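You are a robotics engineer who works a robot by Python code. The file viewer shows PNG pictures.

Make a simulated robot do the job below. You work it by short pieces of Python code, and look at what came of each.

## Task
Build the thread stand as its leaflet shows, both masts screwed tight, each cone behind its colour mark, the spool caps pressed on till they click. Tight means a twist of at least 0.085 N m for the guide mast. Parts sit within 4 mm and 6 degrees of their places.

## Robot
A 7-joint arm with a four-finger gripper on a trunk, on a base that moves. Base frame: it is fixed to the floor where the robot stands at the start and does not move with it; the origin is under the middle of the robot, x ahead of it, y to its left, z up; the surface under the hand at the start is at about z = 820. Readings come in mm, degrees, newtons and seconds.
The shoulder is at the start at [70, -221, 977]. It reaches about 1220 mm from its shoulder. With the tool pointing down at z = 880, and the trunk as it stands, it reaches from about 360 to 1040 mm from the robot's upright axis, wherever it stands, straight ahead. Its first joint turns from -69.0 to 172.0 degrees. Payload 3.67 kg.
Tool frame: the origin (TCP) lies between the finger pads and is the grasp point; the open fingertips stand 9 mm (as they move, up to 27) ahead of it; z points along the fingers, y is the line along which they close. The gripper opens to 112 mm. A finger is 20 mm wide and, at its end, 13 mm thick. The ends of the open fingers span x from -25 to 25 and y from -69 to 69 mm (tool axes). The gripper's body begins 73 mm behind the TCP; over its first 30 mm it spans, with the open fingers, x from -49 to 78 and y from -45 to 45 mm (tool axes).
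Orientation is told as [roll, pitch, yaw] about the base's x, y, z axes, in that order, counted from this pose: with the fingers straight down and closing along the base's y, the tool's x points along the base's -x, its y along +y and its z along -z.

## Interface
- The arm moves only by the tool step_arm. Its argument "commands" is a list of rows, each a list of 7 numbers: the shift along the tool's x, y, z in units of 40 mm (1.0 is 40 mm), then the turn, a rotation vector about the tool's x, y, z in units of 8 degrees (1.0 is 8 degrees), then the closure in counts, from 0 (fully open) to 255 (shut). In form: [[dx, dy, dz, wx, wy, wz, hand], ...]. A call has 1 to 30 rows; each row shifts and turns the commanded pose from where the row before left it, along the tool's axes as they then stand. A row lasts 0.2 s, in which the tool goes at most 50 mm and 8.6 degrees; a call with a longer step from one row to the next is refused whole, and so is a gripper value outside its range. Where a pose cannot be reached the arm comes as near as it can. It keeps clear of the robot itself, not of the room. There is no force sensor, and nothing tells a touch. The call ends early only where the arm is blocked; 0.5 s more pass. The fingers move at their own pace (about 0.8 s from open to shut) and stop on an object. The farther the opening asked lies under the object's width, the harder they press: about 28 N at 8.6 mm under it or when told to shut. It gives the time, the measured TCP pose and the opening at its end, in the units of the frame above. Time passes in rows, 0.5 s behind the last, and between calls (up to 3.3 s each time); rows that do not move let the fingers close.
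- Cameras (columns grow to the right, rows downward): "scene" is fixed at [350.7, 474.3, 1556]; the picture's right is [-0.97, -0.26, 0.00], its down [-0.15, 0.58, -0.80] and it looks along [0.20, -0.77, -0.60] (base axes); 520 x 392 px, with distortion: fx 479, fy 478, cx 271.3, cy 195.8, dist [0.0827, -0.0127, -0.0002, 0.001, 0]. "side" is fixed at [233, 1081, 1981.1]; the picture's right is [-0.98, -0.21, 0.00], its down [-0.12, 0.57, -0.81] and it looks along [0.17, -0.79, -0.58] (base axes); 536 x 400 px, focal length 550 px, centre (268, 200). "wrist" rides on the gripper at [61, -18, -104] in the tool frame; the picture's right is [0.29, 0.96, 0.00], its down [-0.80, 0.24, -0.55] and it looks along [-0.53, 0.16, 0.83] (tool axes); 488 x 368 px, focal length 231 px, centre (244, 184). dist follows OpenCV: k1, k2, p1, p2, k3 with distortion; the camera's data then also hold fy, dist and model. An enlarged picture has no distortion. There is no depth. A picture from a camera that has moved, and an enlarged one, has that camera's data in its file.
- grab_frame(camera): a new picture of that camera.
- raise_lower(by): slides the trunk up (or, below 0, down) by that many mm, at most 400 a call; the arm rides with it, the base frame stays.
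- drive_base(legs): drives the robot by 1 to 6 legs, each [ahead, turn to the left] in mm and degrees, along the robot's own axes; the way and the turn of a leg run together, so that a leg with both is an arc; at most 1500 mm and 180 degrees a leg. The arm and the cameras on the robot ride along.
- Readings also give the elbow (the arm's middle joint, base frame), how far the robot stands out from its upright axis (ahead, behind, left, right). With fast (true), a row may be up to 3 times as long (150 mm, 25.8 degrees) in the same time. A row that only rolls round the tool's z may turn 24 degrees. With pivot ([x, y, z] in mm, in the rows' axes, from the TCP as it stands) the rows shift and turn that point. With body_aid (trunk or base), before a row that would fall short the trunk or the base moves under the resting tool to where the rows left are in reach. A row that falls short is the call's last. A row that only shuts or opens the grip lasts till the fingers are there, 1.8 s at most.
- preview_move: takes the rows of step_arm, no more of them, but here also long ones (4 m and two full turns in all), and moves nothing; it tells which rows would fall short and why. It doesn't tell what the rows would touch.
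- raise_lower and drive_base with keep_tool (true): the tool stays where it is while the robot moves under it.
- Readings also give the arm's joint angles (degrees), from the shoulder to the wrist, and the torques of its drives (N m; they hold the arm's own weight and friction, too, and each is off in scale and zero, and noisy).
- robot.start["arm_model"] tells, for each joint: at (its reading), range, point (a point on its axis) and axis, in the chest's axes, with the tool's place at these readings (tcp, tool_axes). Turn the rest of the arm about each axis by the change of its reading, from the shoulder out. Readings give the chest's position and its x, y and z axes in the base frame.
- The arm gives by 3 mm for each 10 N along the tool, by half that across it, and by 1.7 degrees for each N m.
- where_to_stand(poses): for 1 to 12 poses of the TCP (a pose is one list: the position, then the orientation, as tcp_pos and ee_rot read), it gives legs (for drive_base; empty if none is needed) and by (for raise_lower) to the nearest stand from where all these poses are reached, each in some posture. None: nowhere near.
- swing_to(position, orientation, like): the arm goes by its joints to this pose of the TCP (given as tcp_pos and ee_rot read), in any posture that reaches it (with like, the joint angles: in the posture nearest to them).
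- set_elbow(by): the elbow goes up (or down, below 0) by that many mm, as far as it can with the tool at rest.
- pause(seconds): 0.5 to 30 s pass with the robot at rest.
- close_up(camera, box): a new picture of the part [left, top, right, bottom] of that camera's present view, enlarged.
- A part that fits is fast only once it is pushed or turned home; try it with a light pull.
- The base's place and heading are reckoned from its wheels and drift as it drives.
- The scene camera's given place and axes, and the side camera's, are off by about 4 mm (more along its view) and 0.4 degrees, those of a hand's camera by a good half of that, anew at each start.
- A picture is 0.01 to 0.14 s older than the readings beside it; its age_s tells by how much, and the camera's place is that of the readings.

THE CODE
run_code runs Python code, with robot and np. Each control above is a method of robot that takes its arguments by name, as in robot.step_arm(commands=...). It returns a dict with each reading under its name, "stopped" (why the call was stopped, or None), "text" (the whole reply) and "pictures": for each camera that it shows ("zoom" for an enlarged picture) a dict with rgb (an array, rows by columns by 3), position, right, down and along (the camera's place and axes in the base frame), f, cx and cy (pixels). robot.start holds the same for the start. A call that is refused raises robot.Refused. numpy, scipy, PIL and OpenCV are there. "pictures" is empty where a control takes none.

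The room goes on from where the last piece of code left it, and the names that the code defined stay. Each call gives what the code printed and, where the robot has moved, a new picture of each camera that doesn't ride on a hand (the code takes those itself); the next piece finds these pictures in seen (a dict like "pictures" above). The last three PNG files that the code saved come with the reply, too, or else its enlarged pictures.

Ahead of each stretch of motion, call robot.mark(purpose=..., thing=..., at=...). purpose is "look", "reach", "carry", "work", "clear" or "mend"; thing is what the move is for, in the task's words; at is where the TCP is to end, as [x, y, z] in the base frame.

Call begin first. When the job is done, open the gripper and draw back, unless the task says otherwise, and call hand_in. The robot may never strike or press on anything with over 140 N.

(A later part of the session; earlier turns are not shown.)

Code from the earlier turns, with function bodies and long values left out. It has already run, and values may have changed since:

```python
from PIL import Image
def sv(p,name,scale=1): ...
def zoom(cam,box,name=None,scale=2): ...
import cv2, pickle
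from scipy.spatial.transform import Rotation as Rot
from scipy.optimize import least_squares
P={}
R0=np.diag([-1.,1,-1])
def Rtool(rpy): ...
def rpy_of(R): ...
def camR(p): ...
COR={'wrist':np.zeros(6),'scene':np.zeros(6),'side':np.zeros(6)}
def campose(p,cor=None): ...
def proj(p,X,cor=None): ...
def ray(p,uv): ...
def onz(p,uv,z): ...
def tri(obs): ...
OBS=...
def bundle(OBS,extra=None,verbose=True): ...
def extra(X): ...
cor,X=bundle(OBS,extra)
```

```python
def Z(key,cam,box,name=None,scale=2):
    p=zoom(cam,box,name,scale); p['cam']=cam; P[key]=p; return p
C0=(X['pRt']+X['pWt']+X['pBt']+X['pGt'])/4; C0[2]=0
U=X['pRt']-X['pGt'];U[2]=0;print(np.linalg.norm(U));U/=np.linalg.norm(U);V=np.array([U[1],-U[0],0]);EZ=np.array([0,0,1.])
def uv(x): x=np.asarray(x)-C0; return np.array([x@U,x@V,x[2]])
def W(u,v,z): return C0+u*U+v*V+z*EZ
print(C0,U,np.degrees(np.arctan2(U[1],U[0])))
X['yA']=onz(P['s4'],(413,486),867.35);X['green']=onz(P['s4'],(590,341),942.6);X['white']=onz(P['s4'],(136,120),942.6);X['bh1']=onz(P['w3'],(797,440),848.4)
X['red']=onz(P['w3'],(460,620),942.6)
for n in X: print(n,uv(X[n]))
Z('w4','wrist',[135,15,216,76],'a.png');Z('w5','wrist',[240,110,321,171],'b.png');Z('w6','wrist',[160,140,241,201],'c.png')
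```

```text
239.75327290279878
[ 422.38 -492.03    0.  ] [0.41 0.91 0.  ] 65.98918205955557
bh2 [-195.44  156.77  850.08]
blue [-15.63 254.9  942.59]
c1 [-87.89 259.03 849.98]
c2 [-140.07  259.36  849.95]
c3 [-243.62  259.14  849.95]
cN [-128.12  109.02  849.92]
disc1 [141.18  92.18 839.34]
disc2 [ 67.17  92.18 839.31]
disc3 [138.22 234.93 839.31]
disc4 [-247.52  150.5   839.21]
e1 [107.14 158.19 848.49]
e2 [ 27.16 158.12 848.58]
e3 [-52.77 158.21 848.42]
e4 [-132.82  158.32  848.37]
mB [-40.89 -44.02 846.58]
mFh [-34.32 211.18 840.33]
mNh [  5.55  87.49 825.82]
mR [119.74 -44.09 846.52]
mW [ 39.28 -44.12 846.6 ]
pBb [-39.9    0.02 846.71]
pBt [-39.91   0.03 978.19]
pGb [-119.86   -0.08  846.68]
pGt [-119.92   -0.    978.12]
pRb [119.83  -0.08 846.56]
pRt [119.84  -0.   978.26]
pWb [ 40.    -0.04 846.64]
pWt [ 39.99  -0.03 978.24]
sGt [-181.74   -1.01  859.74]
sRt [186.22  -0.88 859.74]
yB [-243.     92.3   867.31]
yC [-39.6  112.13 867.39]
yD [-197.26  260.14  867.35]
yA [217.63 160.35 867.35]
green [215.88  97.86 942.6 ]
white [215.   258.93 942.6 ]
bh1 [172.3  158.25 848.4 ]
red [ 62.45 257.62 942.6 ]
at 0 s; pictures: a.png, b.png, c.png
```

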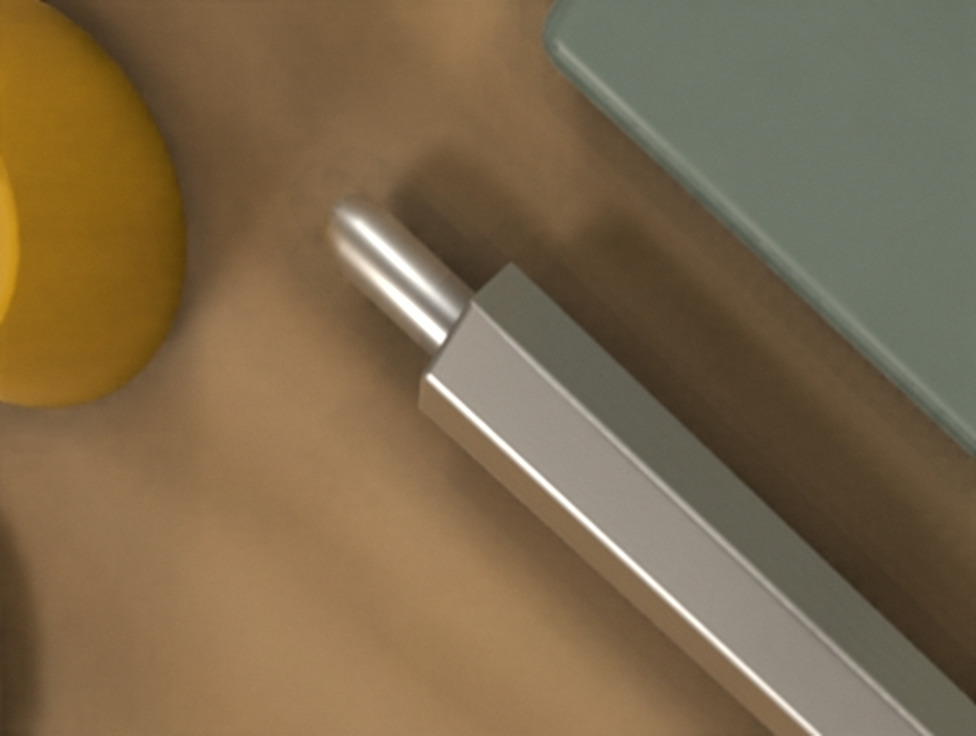

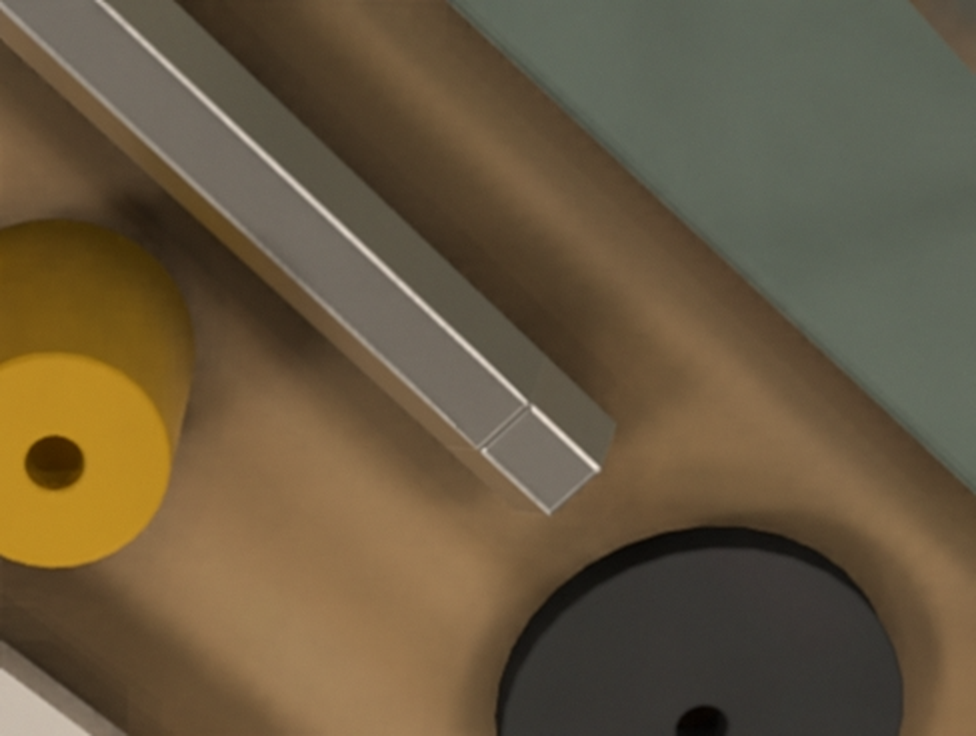

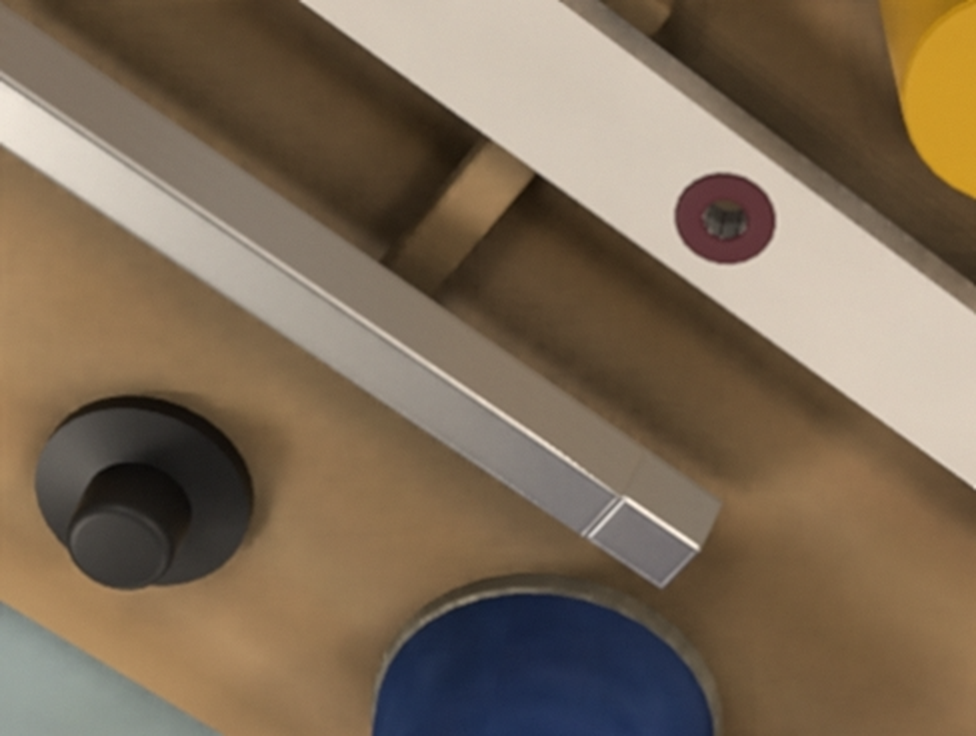

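```python
for n,ob in dict(Nh_m=[('w5',(599,468)),('s1',(566,220))],Nh_p=[('w5',(549,513)),('s1',(528,206))],Nt_m=[('w4',(473,299)),('s2',(594,430))],Nt_p=[('w4',(427,374)),('s2',(559,416))],
  Fh_m=[('w6',(699,548)),('s3',(279,489))],Fh_p=[('w6',(663,586)),('s3',(246,477))],Ntip=[('w4',(338,210)),('s2',(612,422))],Ftip=[('w1',(72,514)),('s3',(833,116))],
  corner=[('w4',(553,42)),('s2',(712,465))]).items():
    x=tri([(P[k],u) for k,u in ob]); print(n,uv(x),[round(float(np.linalg.norm(proj(P[k],x)-u)),1) for k,u in ob])
print(uv(onz(P['s3'],(814,120),852)),uv(onz(P['s3'],(783,110),852)))
def dia(p,X0,w): 
    o,R=campose(p); return w/2/p['f']*((X0-o)@R[:,2])
print('disc',dia(P['s1'],X['disc2'],280),'hole',dia(P['s1'],X['disc2'],37),'pin',dia(P['s1'],X['pRb'],30),'stud',dia(P['s1'],X['sRt'],30))
print('yel top',dia(P['s3'],X['yC'],134),'bot',dia(P['s3'],X['yC']-36*EZ,170),'hole',dia(P['s3'],X['yC'],36))
print('cap knob',dia(P['s3'],X['c1'],66),'fl',dia(P['s3'],X['c1'],133))
print('cone bot',dia(P['s4'],X['green']-105*EZ,205),'top',dia(P['s4'],X['green']-12*EZ,146),'neck',dia(P['s4'],X['green'],73),'hole',dia(P['s4'],X['green'],48))
def circ(c,r,n=48,ax=None):
    t=np.linspace(0,2*np.pi,n+1)
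    if ax is None: a,b=np.array([1.,0,0]),np.array([0,1.,0])
    else:
        a=np.cross(ax,[0.3,0.5,0.81]);a/=np.linalg.norm(a);b=np.cross(ax,a)
    return np.asarray(c)+r*(np.outer(np.cos(t),a)+np.outer(np.sin(t),b))
def over(p,lines,name,col=(0,255,255),gain=1.0):
    im=cv2.resize(p['rgb'],None,fx=2,fy=2,interpolation=cv2.INTER_CUBIC)
    if gain!=1: im=(255*(im/255.)**(1/gain)).astype(np.uint8)
    im=np.ascontiguousarray(im)
    for L in lines:
        q=proj(p,np.atleast_2d(L))-0.5
        if len(q)==1: cv2.circle(im,tuple(int(v) for v in np.round(q[0]*8)),16,(255,0,0),-1,cv2.LINE_AA,3)
        else: cv2.polylines(im,[np.round(q*8).astype(np.int32)],False,col,1,cv2.LINE_AA,3)
    Image.fromarray(im).save(name)
def at(x,z): return np.array([x[0],x[1],z])
L=[circ(X['disc1'],28),circ(at(X['disc1'],831),28),circ(X['yA'],13.5),circ(at(X['yA'],831),17.5),circ(at(X['green'],831),25),circ(at(X['green'],930),17),circ(X['green'],8.5),circ(at(X['red'],831),25)]
over(P['s4'],L,'a.png',gain=1.5)
L=[circ(X['c1'],7),circ(at(X['c1'],831),15),circ(at(X['c1'],835),15),circ(X['yC'],13.5),circ(at(X['yC'],831),17.5)]
over(P['s3'],L,'b.png',gain=1.5)
```

```text
Nh_m [ 22.02  71.84 848.36] [1.8, 1.2]
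Nh_p [ 22.16  81.15 847.74] [0.3, 0.2]
Nt_m [-197.4    64.45  847.2 ] [0.3, 0.1]
Nt_p [-197.47   73.62  847.39] [1.6, 0.7]
Fh_m [-25.08 199.21 856.68] [2.1, 1.3]
Fh_p [-24.86 208.3  856.31] [1.6, 1.0]
Ntip [-213.63   68.18  840.18] [0.4, 0.1]
Ftip [-260.25  204.7   848.84] [3.0, 3.1]
corner [-203.96   38.92  844.81] [21.3, 8.0]
[-250.19  203.3   852.  ] [-249.66  212.16  852.  ]
disc 57.88305516642365 hole 7.64883228984884 pin 5.7654499938981525 stud 5.507246258121822
yel top 29.054872024269265 bot 37.49347128308066 hole 7.805786513982787
cap knob 15.62366907914492 fl 31.484060417064757
cone bot 54.288953725480646 top 36.71858759515257 neck 18.233762157320143 hole 11.98932306234749
at 0 s; pictures: a.png, b.png
```

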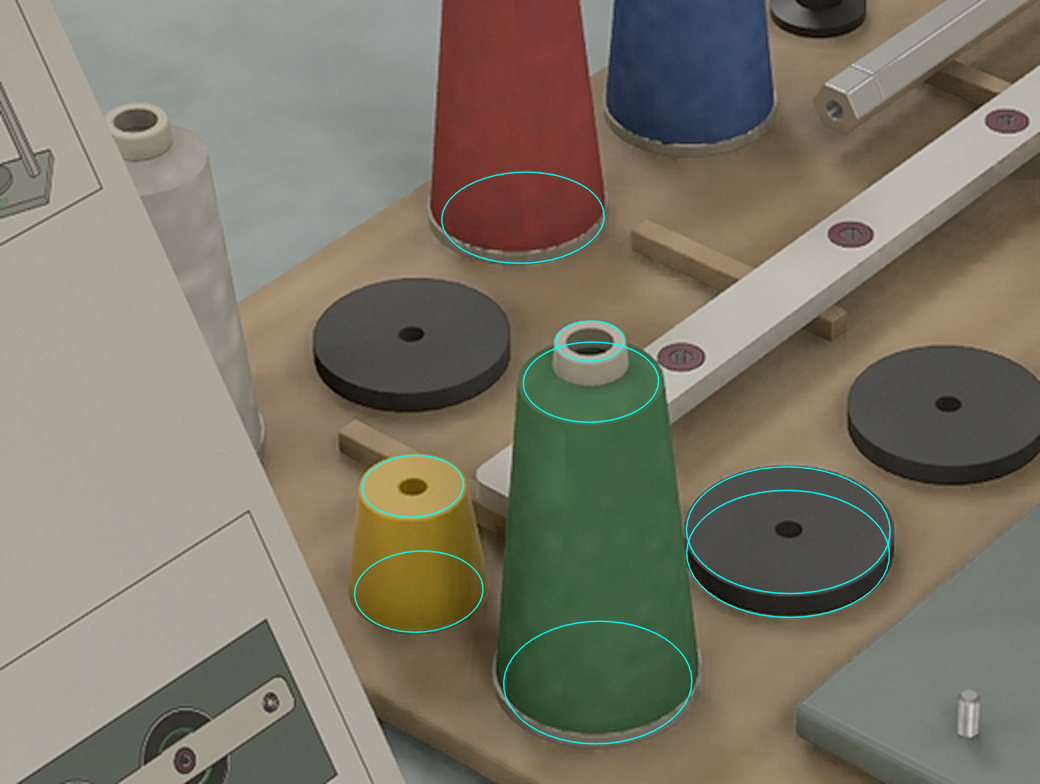

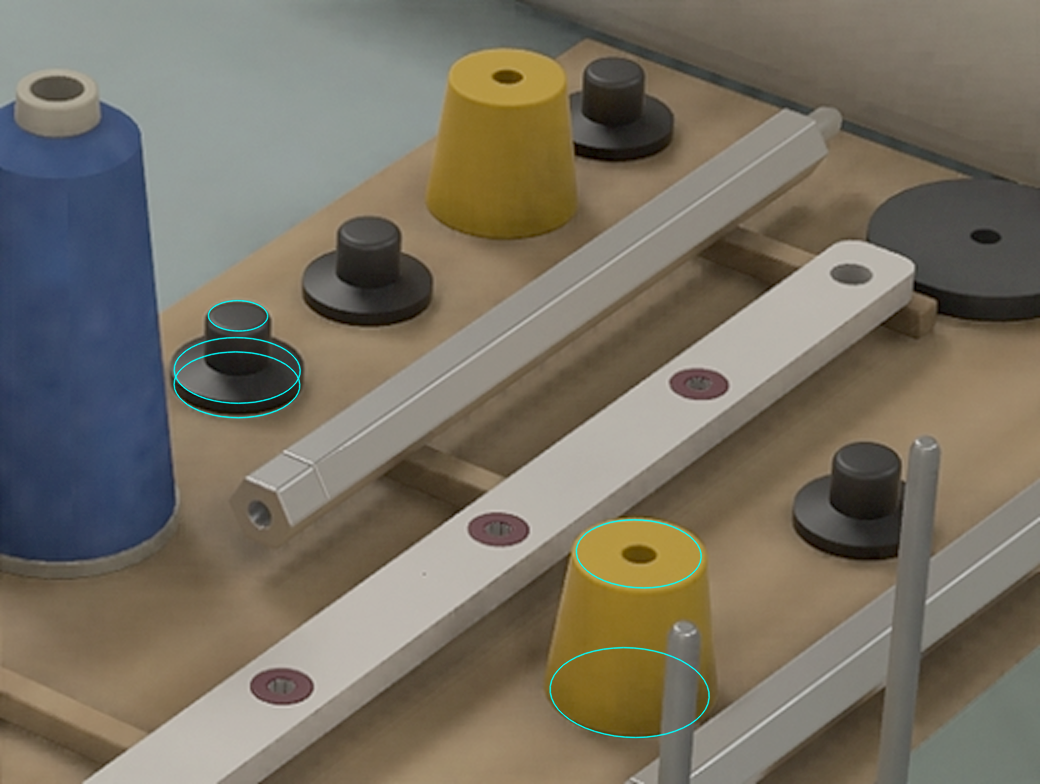

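```python
Z('g1','scene',[290,0,440,113]);Z('g2','side',[260,45,390,142]);
def T_of(r): return np.array(r['tcp_pos'],float),Rtool(r['ee_rot'])
p0,Rr=T_of(robot.start)
def box(lo,hi,p,R):
    c=[[lo[0],lo[1]],[hi[0],lo[1]],[hi[0],hi[1]],[lo[0],hi[1]],[lo[0],lo[1]]]
    L=[np.array([[a,b,z] for a,b in c]) for z in (lo[2],hi[2])]+[np.array([[a,b,lo[2]],[a,b,hi[2]]]) for a,b in c[:4]]
    return [p+l@R.T for l in L]
L=box([-49,-45,-103],[78,45,-73],p0,Rr)+box([-25,56,-20],[25,69,9],p0,Rr)+box([-25,-69,-20],[25,-56,9],p0,Rr)+[p0,p0+Rr@[61,-18,-104],p0+Rr@[0,0,-166],p0+Rr@[0,0,-221]]
over(P['g1'],L,'a.png',gain=2);over(P['g2'],L,'b.png',gain=2)
Z('g3','side',[60,60,460,360],'c.png')
```

```text
at 0 s; pictures: a.png, b.png, c.png
```

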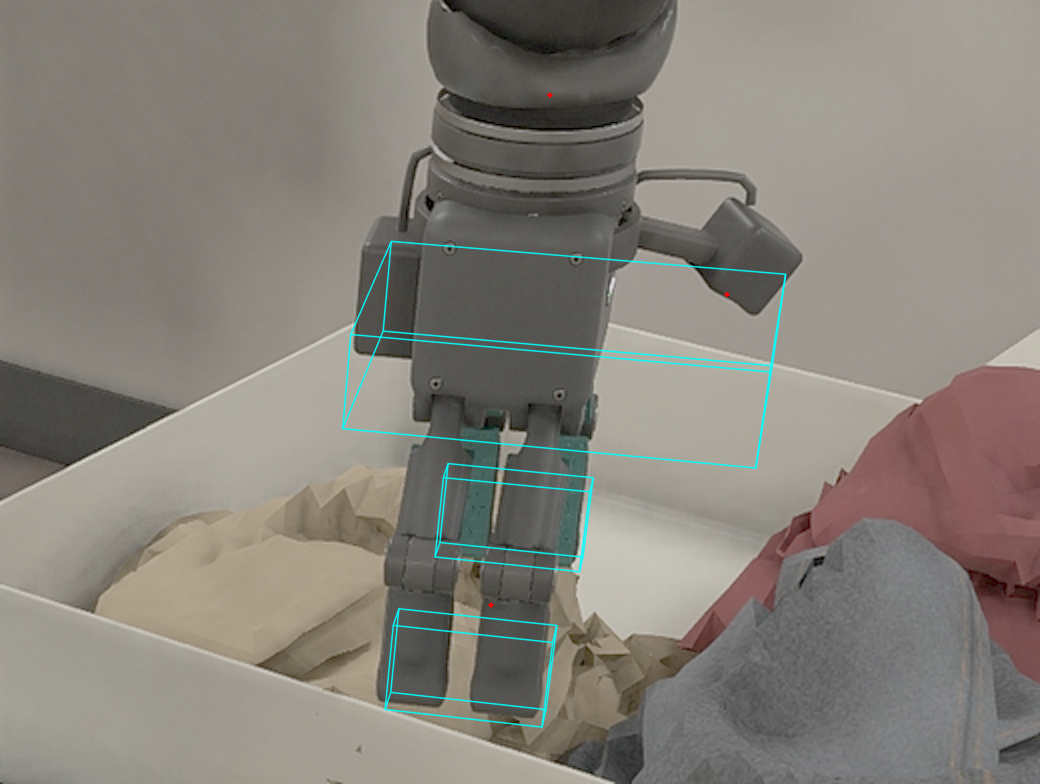

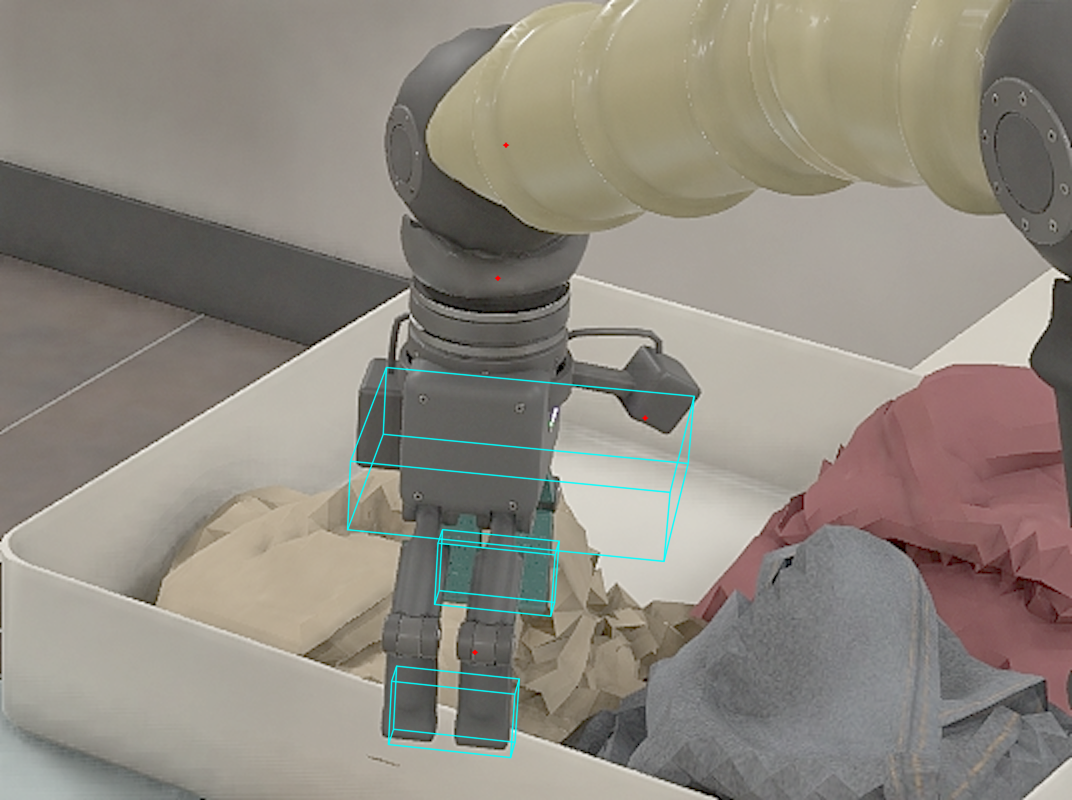

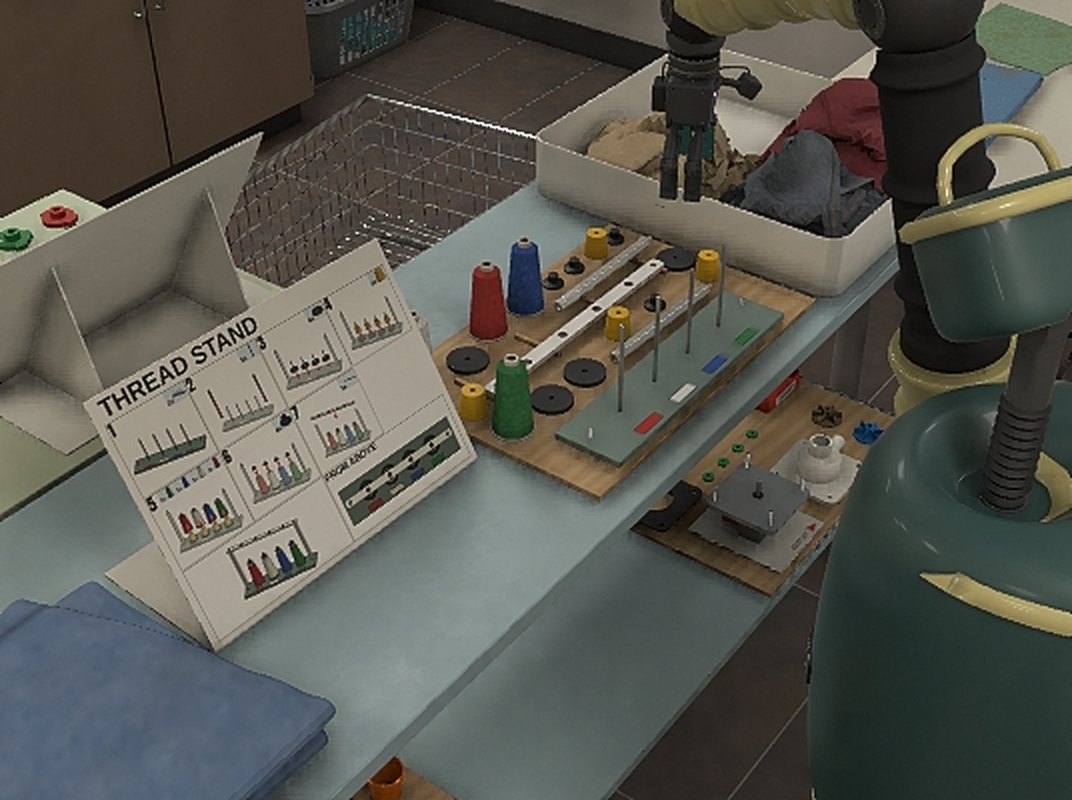

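```python
Z('g4','scene',[100,50,400,276],'a.png')
g3=P['g3']
print('leaf BR',uv(onz(g3,(476,457),820)),'BL',uv(onz(g3,(217,648),820)))
print('board',uv(onz(g3,(601,494),832)),uv(onz(g3,(815,296),832)),uv(onz(P['s3'],(588,39),832)))
print('plate',uv(onz(P['d1'],(64,634),846.6)),uv(onz(P['d1'],(355,768),846.6)),uv(onz(P['w4'],(553,42),846.6)))
for k,u in [('s2',(821,507)),('d1',(908,26)),('s1',(385,721)),('s4',(968,695)),('d1',(221,614))]: print([uv(onz(P[k],u,z)) for z in (858.6,860,861.6)])
print(uv(onz(P['s1'],(384,774),846.6)),uv(onz(P['s2'],(817,550),846.6)),uv(onz(P['w1'],(771,0),859)))
for z in (900,920,940,960): print(z,uv(onz(g3,(537,137),z)),uv(onz(g3,(835,240),z)), uv(onz(g3,(700,198),z)))
print('bin foot',uv(onz(P['s2'],(700,305),832)),uv(onz(P['s2'],(100,85),832)),uv(onz(g3,(830,295),820)),uv(onz(g3,(540,192),820)))
am=robot.start['arm_model']
AX=np.array(am['axis']);AX/=np.linalg.norm(AX,axis=1)[:,None];PT=np.array(am['point']);Q0=np.array(am['at']);RNG=np.array(am['range'])
def fk(q,chest=np.array([-0.3,0.3,978.3]),full=False):
    R=np.eye(3);t=np.zeros(3);pts=[]
    for i in range(7):
        pts.append(R@PT[i]+t+chest)
        Ri=Rot.from_rotvec(AX[i]*np.radians(q[i]-Q0[i])).as_matrix()
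        t=R@(PT[i]-Ri@PT[i])+t;R=R@Ri
    out=(R@np.array(am['tcp'])+t+chest,R@np.array(am['tool_axes']).T)
    return out+(pts,) if full else out
print(fk(Q0))
```

```text
leaf BR [276.14 109.87 820.  ] BL [692.42 129.51 820.  ]
board [252.76 -64.15 832.  ] [-287.76  -61.6   832.  ] [-281.33  292.37  832.  ]
plate [205.55  38.39 846.6 ] [205.74 -59.07 846.6 ] [-202.89   40.36  846.6 ]
[array([-183.62,   -0.13,  858.6 ]), array([-181.53,   -1.05,  860.  ]), array([-179.14,   -2.1 ,  861.6 ])]
[array([-182.98,   -0.44,  858.6 ]), array([-181.06,   -1.46,  860.  ]), array([-178.85,   -2.62,  861.6 ])]
[array([185.06,  -0.14, 858.6 ]), array([186.41,  -1.06, 860.  ]), array([187.95,  -2.11, 861.6 ])]
[array([185.2 ,  -0.15, 858.6 ]), array([186.54,  -1.07, 860.  ]), array([188.08,  -2.13, 861.6 ])]
[array([185.05,   0.01, 858.6 ]), array([186.52,  -1.01, 860.  ]), array([188.2 ,  -2.17, 861.6 ])]
[185.76  -0.94 846.6 ] [-184.91   -0.25  846.6 ] [-182.74    1.43  859.  ]
900 [-342.35  480.38  900.  ] [-338.65  -58.49  900.  ] [-327.98  162.51  900.  ]
920 [-310.8   456.41  920.  ] [-307.18  -72.48  920.  ] [-296.7   144.43  920.  ]
940 [-279.26  432.45  940.  ] [-275.7   -86.46  940.  ] [-265.42  126.36  940.  ]
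960 [-247.72  408.48  960.  ] [-244.23 -100.45  960.  ] [-234.15  108.28  960.  ]
bin foot [-287.12   85.05  832.  ] [-288.73  262.85  832.  ] [-320.38  -70.02  820.  ] [-315.09  454.37  820.  ]
(array([ 426.3, -596. , 1085.6]), array([[-1.,  0.,  0.],
       [ 0.,  1., -0.],
       [-0., -0., -1.]]))
at 0 s; pictures: a.png
```

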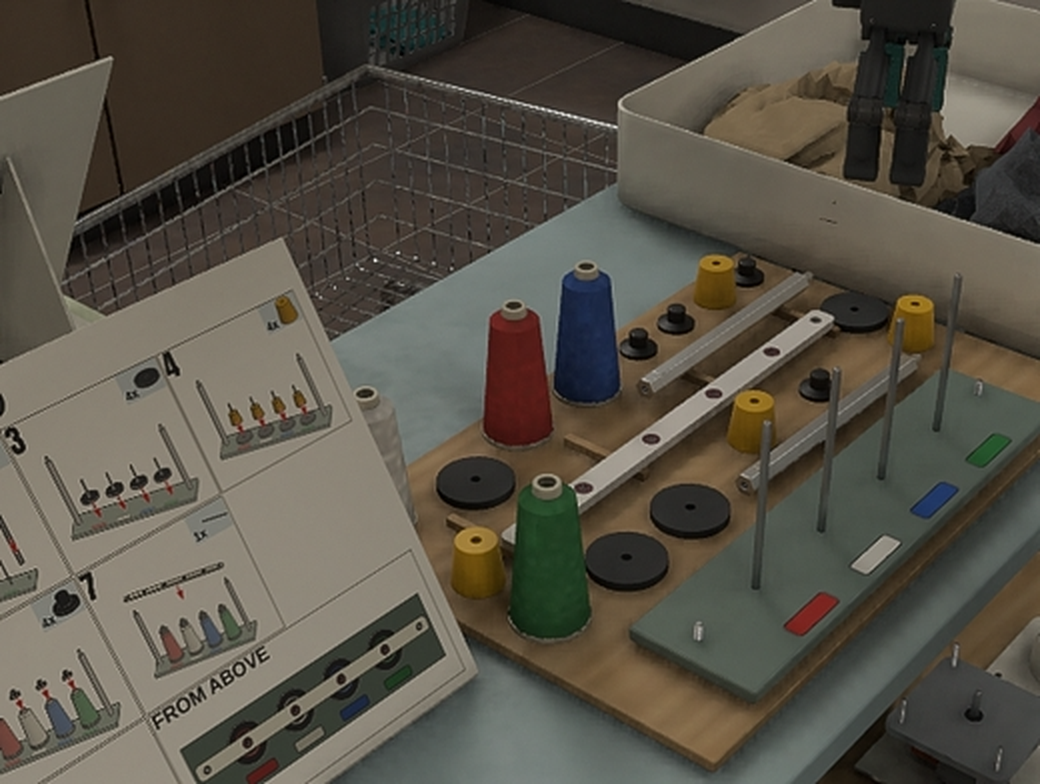

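```python
from scipy.spatial.transform import Slerp, RotationSpline
S=dict(p=np.array(robot.start['tcp_pos'],float),R=Rtool(robot.start['ee_rot']),h=0.,r=robot.start)
YU=np.degrees(np.arctan2(U[1],U[0]))
def rot(ax,deg): return Rot.from_rotvec(np.asarray(ax,float)/np.linalg.norm(ax)*np.radians(deg)).as_matrix()
def Rd(yaw): return Rtool([0,0,yaw])
def rows_from(poses,p=None,R=None):
    p=S['p'] if p is None else p;R=S['R'] if R is None else R;rows=[]
    for q,Q,h in poses:
        d=R.T@(q-p)/40;w=np.degrees(Rot.from_matrix(R.T@Q).as_rotvec())/8
        rows.append([float(v) for v in (*d,*w,h)]);p,R=q,Q
    return rows
def path(wps,v=42.,w=7.5,blend=30.,start=None,acc=16.,vend=None):
    """wps: (pos,R,hand[,vmax[,blend]]); rounded corners, eased ends; one pose per row"""
    st=start or (S['p'],S['R'],S['h'])
    pts=[st]+[tuple(x[:3]) for x in wps];vm=[x[3] if len(x)>3 and x[3] else v for x in wps];bl=[x[4] if len(x)>4 else blend for x in wps]
    Ls=[];roll=[]
    for a,b in zip(pts[:-1],pts[1:]):
        rv=np.degrees(Rot.from_matrix(a[1].T@b[1]).as_rotvec())
        Ls.append(max(np.linalg.norm(b[0]-a[0]),np.linalg.norm(rv)*v/w,1e-3))
    cs=np.concatenate([[0],np.cumsum(Ls)])
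    def lin(s):
        i=int(np.clip(np.searchsorted(cs,s,'right')-1,0,len(Ls)-1));t=(s-cs[i])/Ls[i];a,b=pts[i],pts[i+1]
        return a[0]+(b[0]-a[0])*t,a[1]@Rot.from_rotvec(Rot.from_matrix(a[1].T@b[1]).as_rotvec()*t).as_matrix(),a[2]+(b[2]-a[2])*t
    def mix(a,b,t): return a[0]+(b[0]-a[0])*t,a[1]@Rot.from_rotvec(Rot.from_matrix(a[1].T@b[1]).as_rotvec()*t).as_matrix(),a[2]+(b[2]-a[2])*t
    def ev(s):
        for i in range(1,len(Ls)):
            b=min(bl[i-1],Ls[i-1]/2,Ls[i]/2)
            if b>0 and abs(s-cs[i])<b:
                t=(s-cs[i]+b)/(2*b);return mix(mix(lin(cs[i]-b),pts[i],t),mix(pts[i],lin(cs[i]+b),t),t)
        return lin(s)
    g=np.linspace(0,cs[-1],600);vv=np.array([vm[int(np.clip(np.searchsorted(cs,s,'right')-1,0,len(Ls)-1))] for s in g],float);ds=g[1]
    vv[0]=min(vv[0],2);vv[-1]=min(vv[-1],vend or 1.5)
    for i in range(1,600): vv[i]=min(vv[i],np.sqrt(vv[i-1]**2+2*acc*ds))
    for i in range(598,-1,-1): vv[i]=min(vv[i],np.sqrt(vv[i+1]**2+2*acc*ds))
    t=np.concatenate([[0],np.cumsum(2*ds/(vv[1:]+vv[:-1]))]);n=max(1,int(np.ceil(t[-1])))
    out=[ev(np.interp(t[-1]*k/n,t,g)) for k in range(1,n+1)];out[-1]=pts[-1]
    return out
def show(r):
    p,R=T_of(r);print('t',r['time'],'uvz',uv(p),'rpy',r['ee_rot'],'open',r['opening'],'err',uv(p)-uv(S['p']),'aerr',np.degrees(Rot.from_matrix(R@S['R'].T).as_rotvec()),'\n q',r['joint angles'],'tq',r['joint torques'],'chest z',r['chest position'][2],'stop',r['stopped'])
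LOG=[]
def run(poses,quiet=False,**kw):
    for i in range(0,len(poses),30):
        ch=poses[i:i+30];r=robot.step_arm(commands=rows_from(ch),**kw)
        S.update(p=ch[-1][0],R=ch[-1][1],h=ch[-1][2],r=r);LOG.append((S['p'],S['R'],S['h'],{k:v for k,v in r.items() if k!='pictures'}))
        if r['stopped']:
            print(r['text']);S['p'],S['R']=T_of(r);raise RuntimeError('stopped: '+str(r['stopped']))
    if not quiet: show(r)
    return r
def prev(poses):
    if len(poses)>30: poses=[poses[int(round(i))] for i in np.linspace(0,len(poses)-1,30)]
    r=robot.preview_move(commands=rows_from(poses));print(r['text']);return r
Rp=rot(V,0)@Rd(YU)
print(uv(C0+rot(V,90)@(-U)))
sg=1 if (rot(V,90)@(-U))[2]>0 else -1
UP=rot(V,90*sg)
a=15;Rp=rot(V,-sg*a)@Rd(YU);print('tool z at pick (uvz)',uv(C0+Rp[:,2]),'after',uv(C0+(UP@Rp)[:,2]))
```

```text
[ 0.  0. -1.]
tool z at pick (uvz) [ 0.26 -0.   -0.97] after [-0.97  0.   -0.26]
at 0 s; pictures: none, as the robot has not moved
```

```python
print('rests',uv(onz(P['s3'],(740,230),840.4)),uv(onz(P['s3'],(425,450),840.4)),uv(onz(P['s3'],(925,302),840.4)))
Z('f0a','wrist',[60,80,200,240]);Z('f0b','wrist',[300,140,460,310]);P['f0']=robot.grab_frame(camera='wrist')['pictures']['wrist'];P['f0']['cam']='wrist'
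for k in P:
    if P[k]['cam']=='wrist': P[k]['T']=T_of(robot.start)
sg=-1;UP=rot(V,-90)
Rp=rot(V,12)@Rd(YU)
print(uv(C0+Rp[:,2]))
mp=W(-214,203.7,848.4)   # mast axis point on the tool axis
pg=mp-Rp[:,2]*18
hov=pg-Rp[:,2]*55
ps=path([(W(-150,170,1010),rot(V,8)@Rd(45),130),(hov,Rp,160)],blend=60)
prev(ps+[(pg,Rp,160)])
robot.mark(purpose='reach',thing='guide mast',at=[float(v) for v in pg])
run(ps)
def Zw(key,box=None,name=None):
    if box is None:
        p=robot.grab_frame(camera='wrist')['pictures']['wrist'];p['cam']='wrist';P[key]=p
        if name: sv(p,name,2)
    else: p=Z(key,'wrist',box,name)
    p['T']=T_of(S['r']);p['open']=S['r']['opening'];return p
Zw('h1',None,'a.png');Z('h1s','scene',[270,50,410,156],'b.png')
```

```text
rests [-210.39  197.85  840.4 ] [-80.   198.03 840.4 ] [-209.44  143.88  840.4 ]
[ 0.21 -0.   -0.98]
every row is in reach
t 3.5 uvz [-229.65  204.46  919.8 ] rpy [0.3, -12.1, 65.7] open 42.3 err [-0.47  0.76 -0.  ] aerr [ 0.21  0.23 -0.23] 
 q [157.6, 27.5, -49.6, 90.2, 12.4, -61.9, -127.2] tq [29.01, -36.64, 0.39, -15.17, 0.2, -0.23, 0.24] chest z 977.6 stop None
at 4 s; pictures: scene, side, a.png, b.png
```

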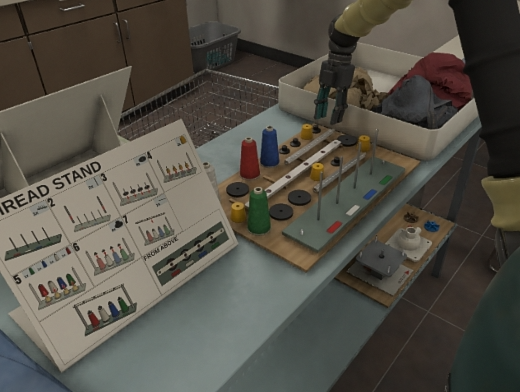

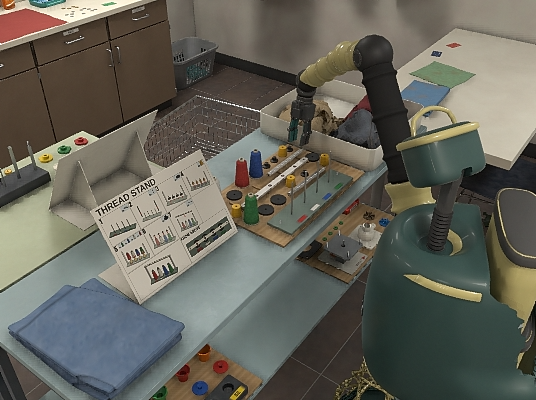

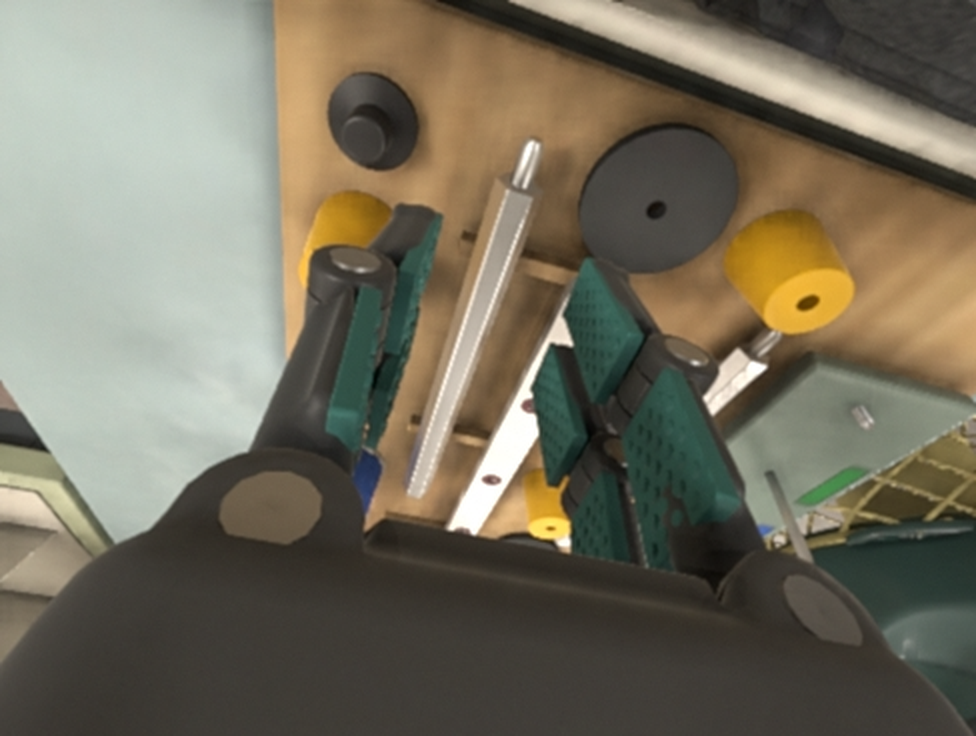

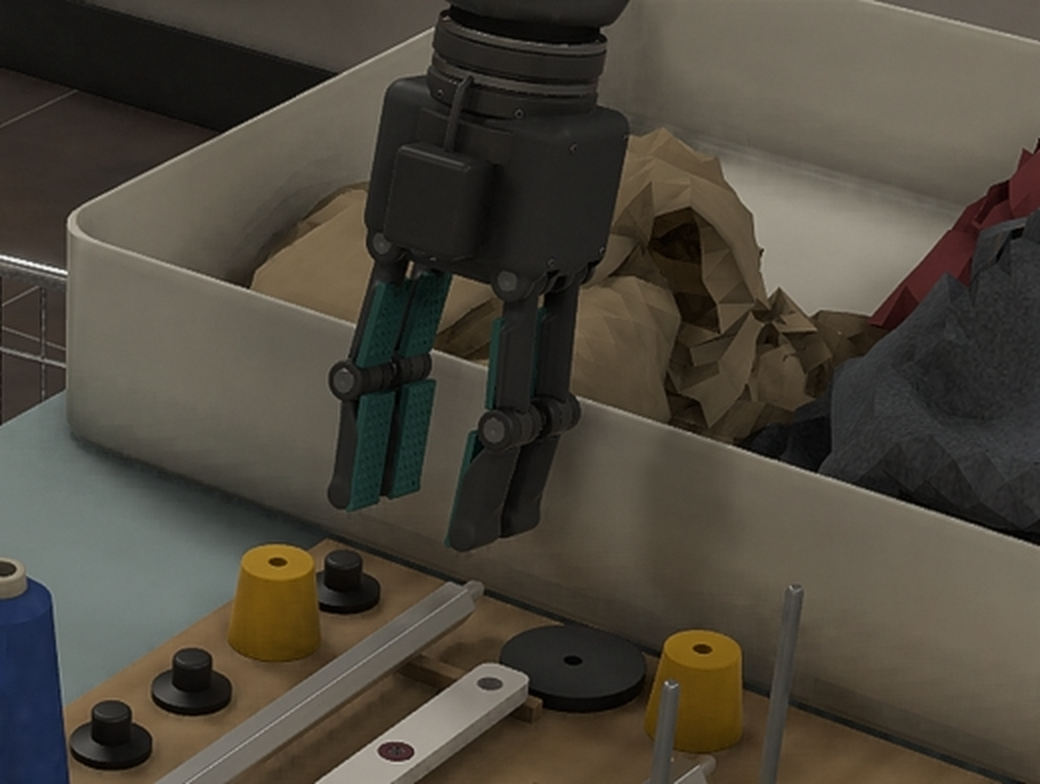

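```python
Zw('h1a',[140,20,300,141],'a.png');Zw('h1b',[260,50,460,230],'b.png');Z('h1t','scene',[290,85,376,150],'c.png')
Zw('h1c',[170,160,310,270])
```

```text
at 4 s; pictures: a.png, b.png, c.png
```

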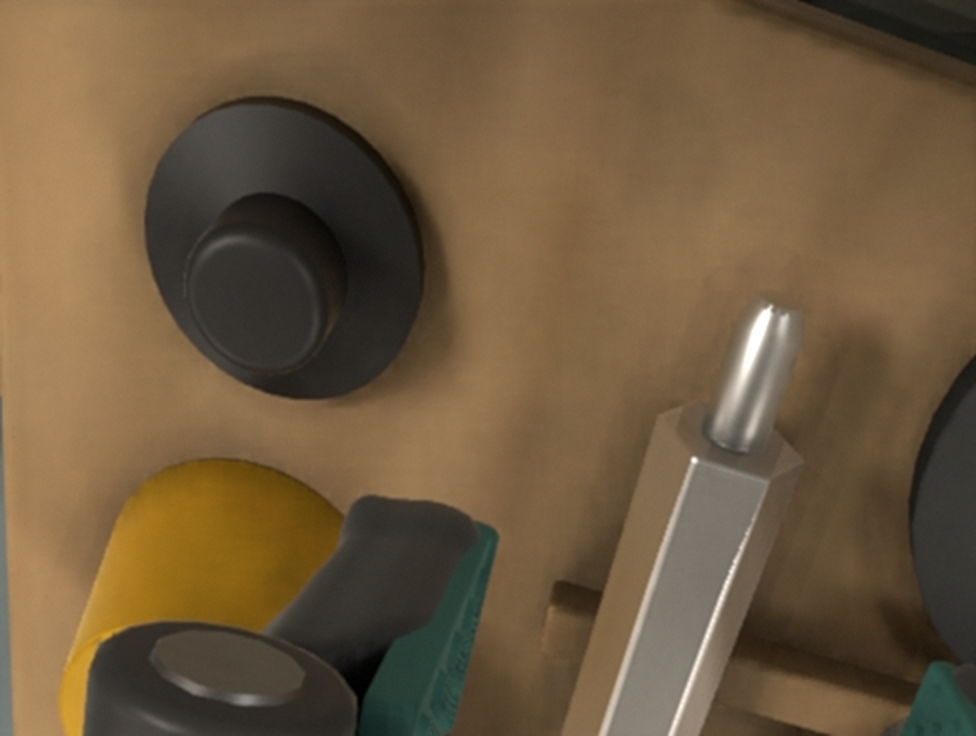

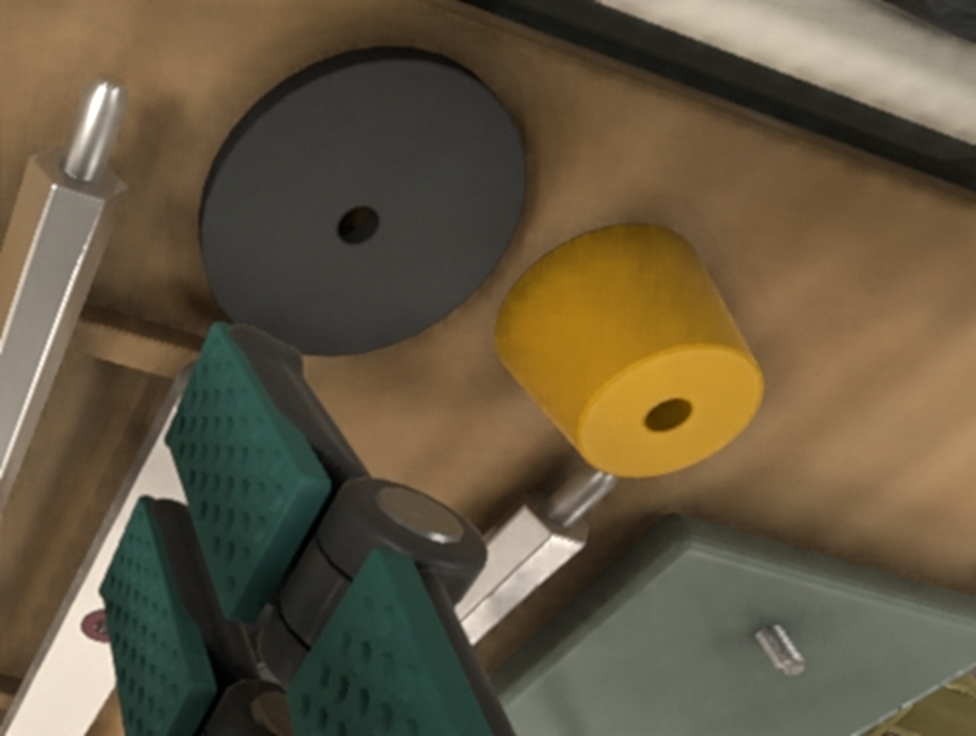

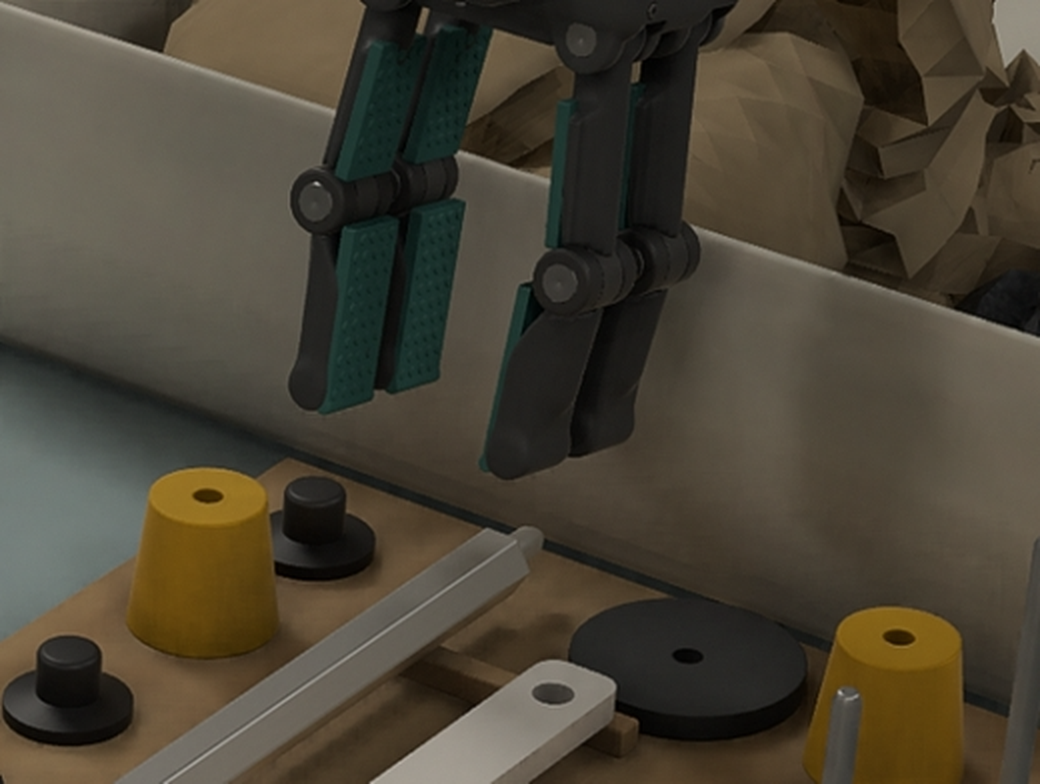

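```python
sv(P['h1c'],'a.png',2);sv(P['f0a'],'b.png',2);sv(P['f0b'],'c.png',2)
```

```text
at 4 s; pictures: a.png, b.png, c.png
```

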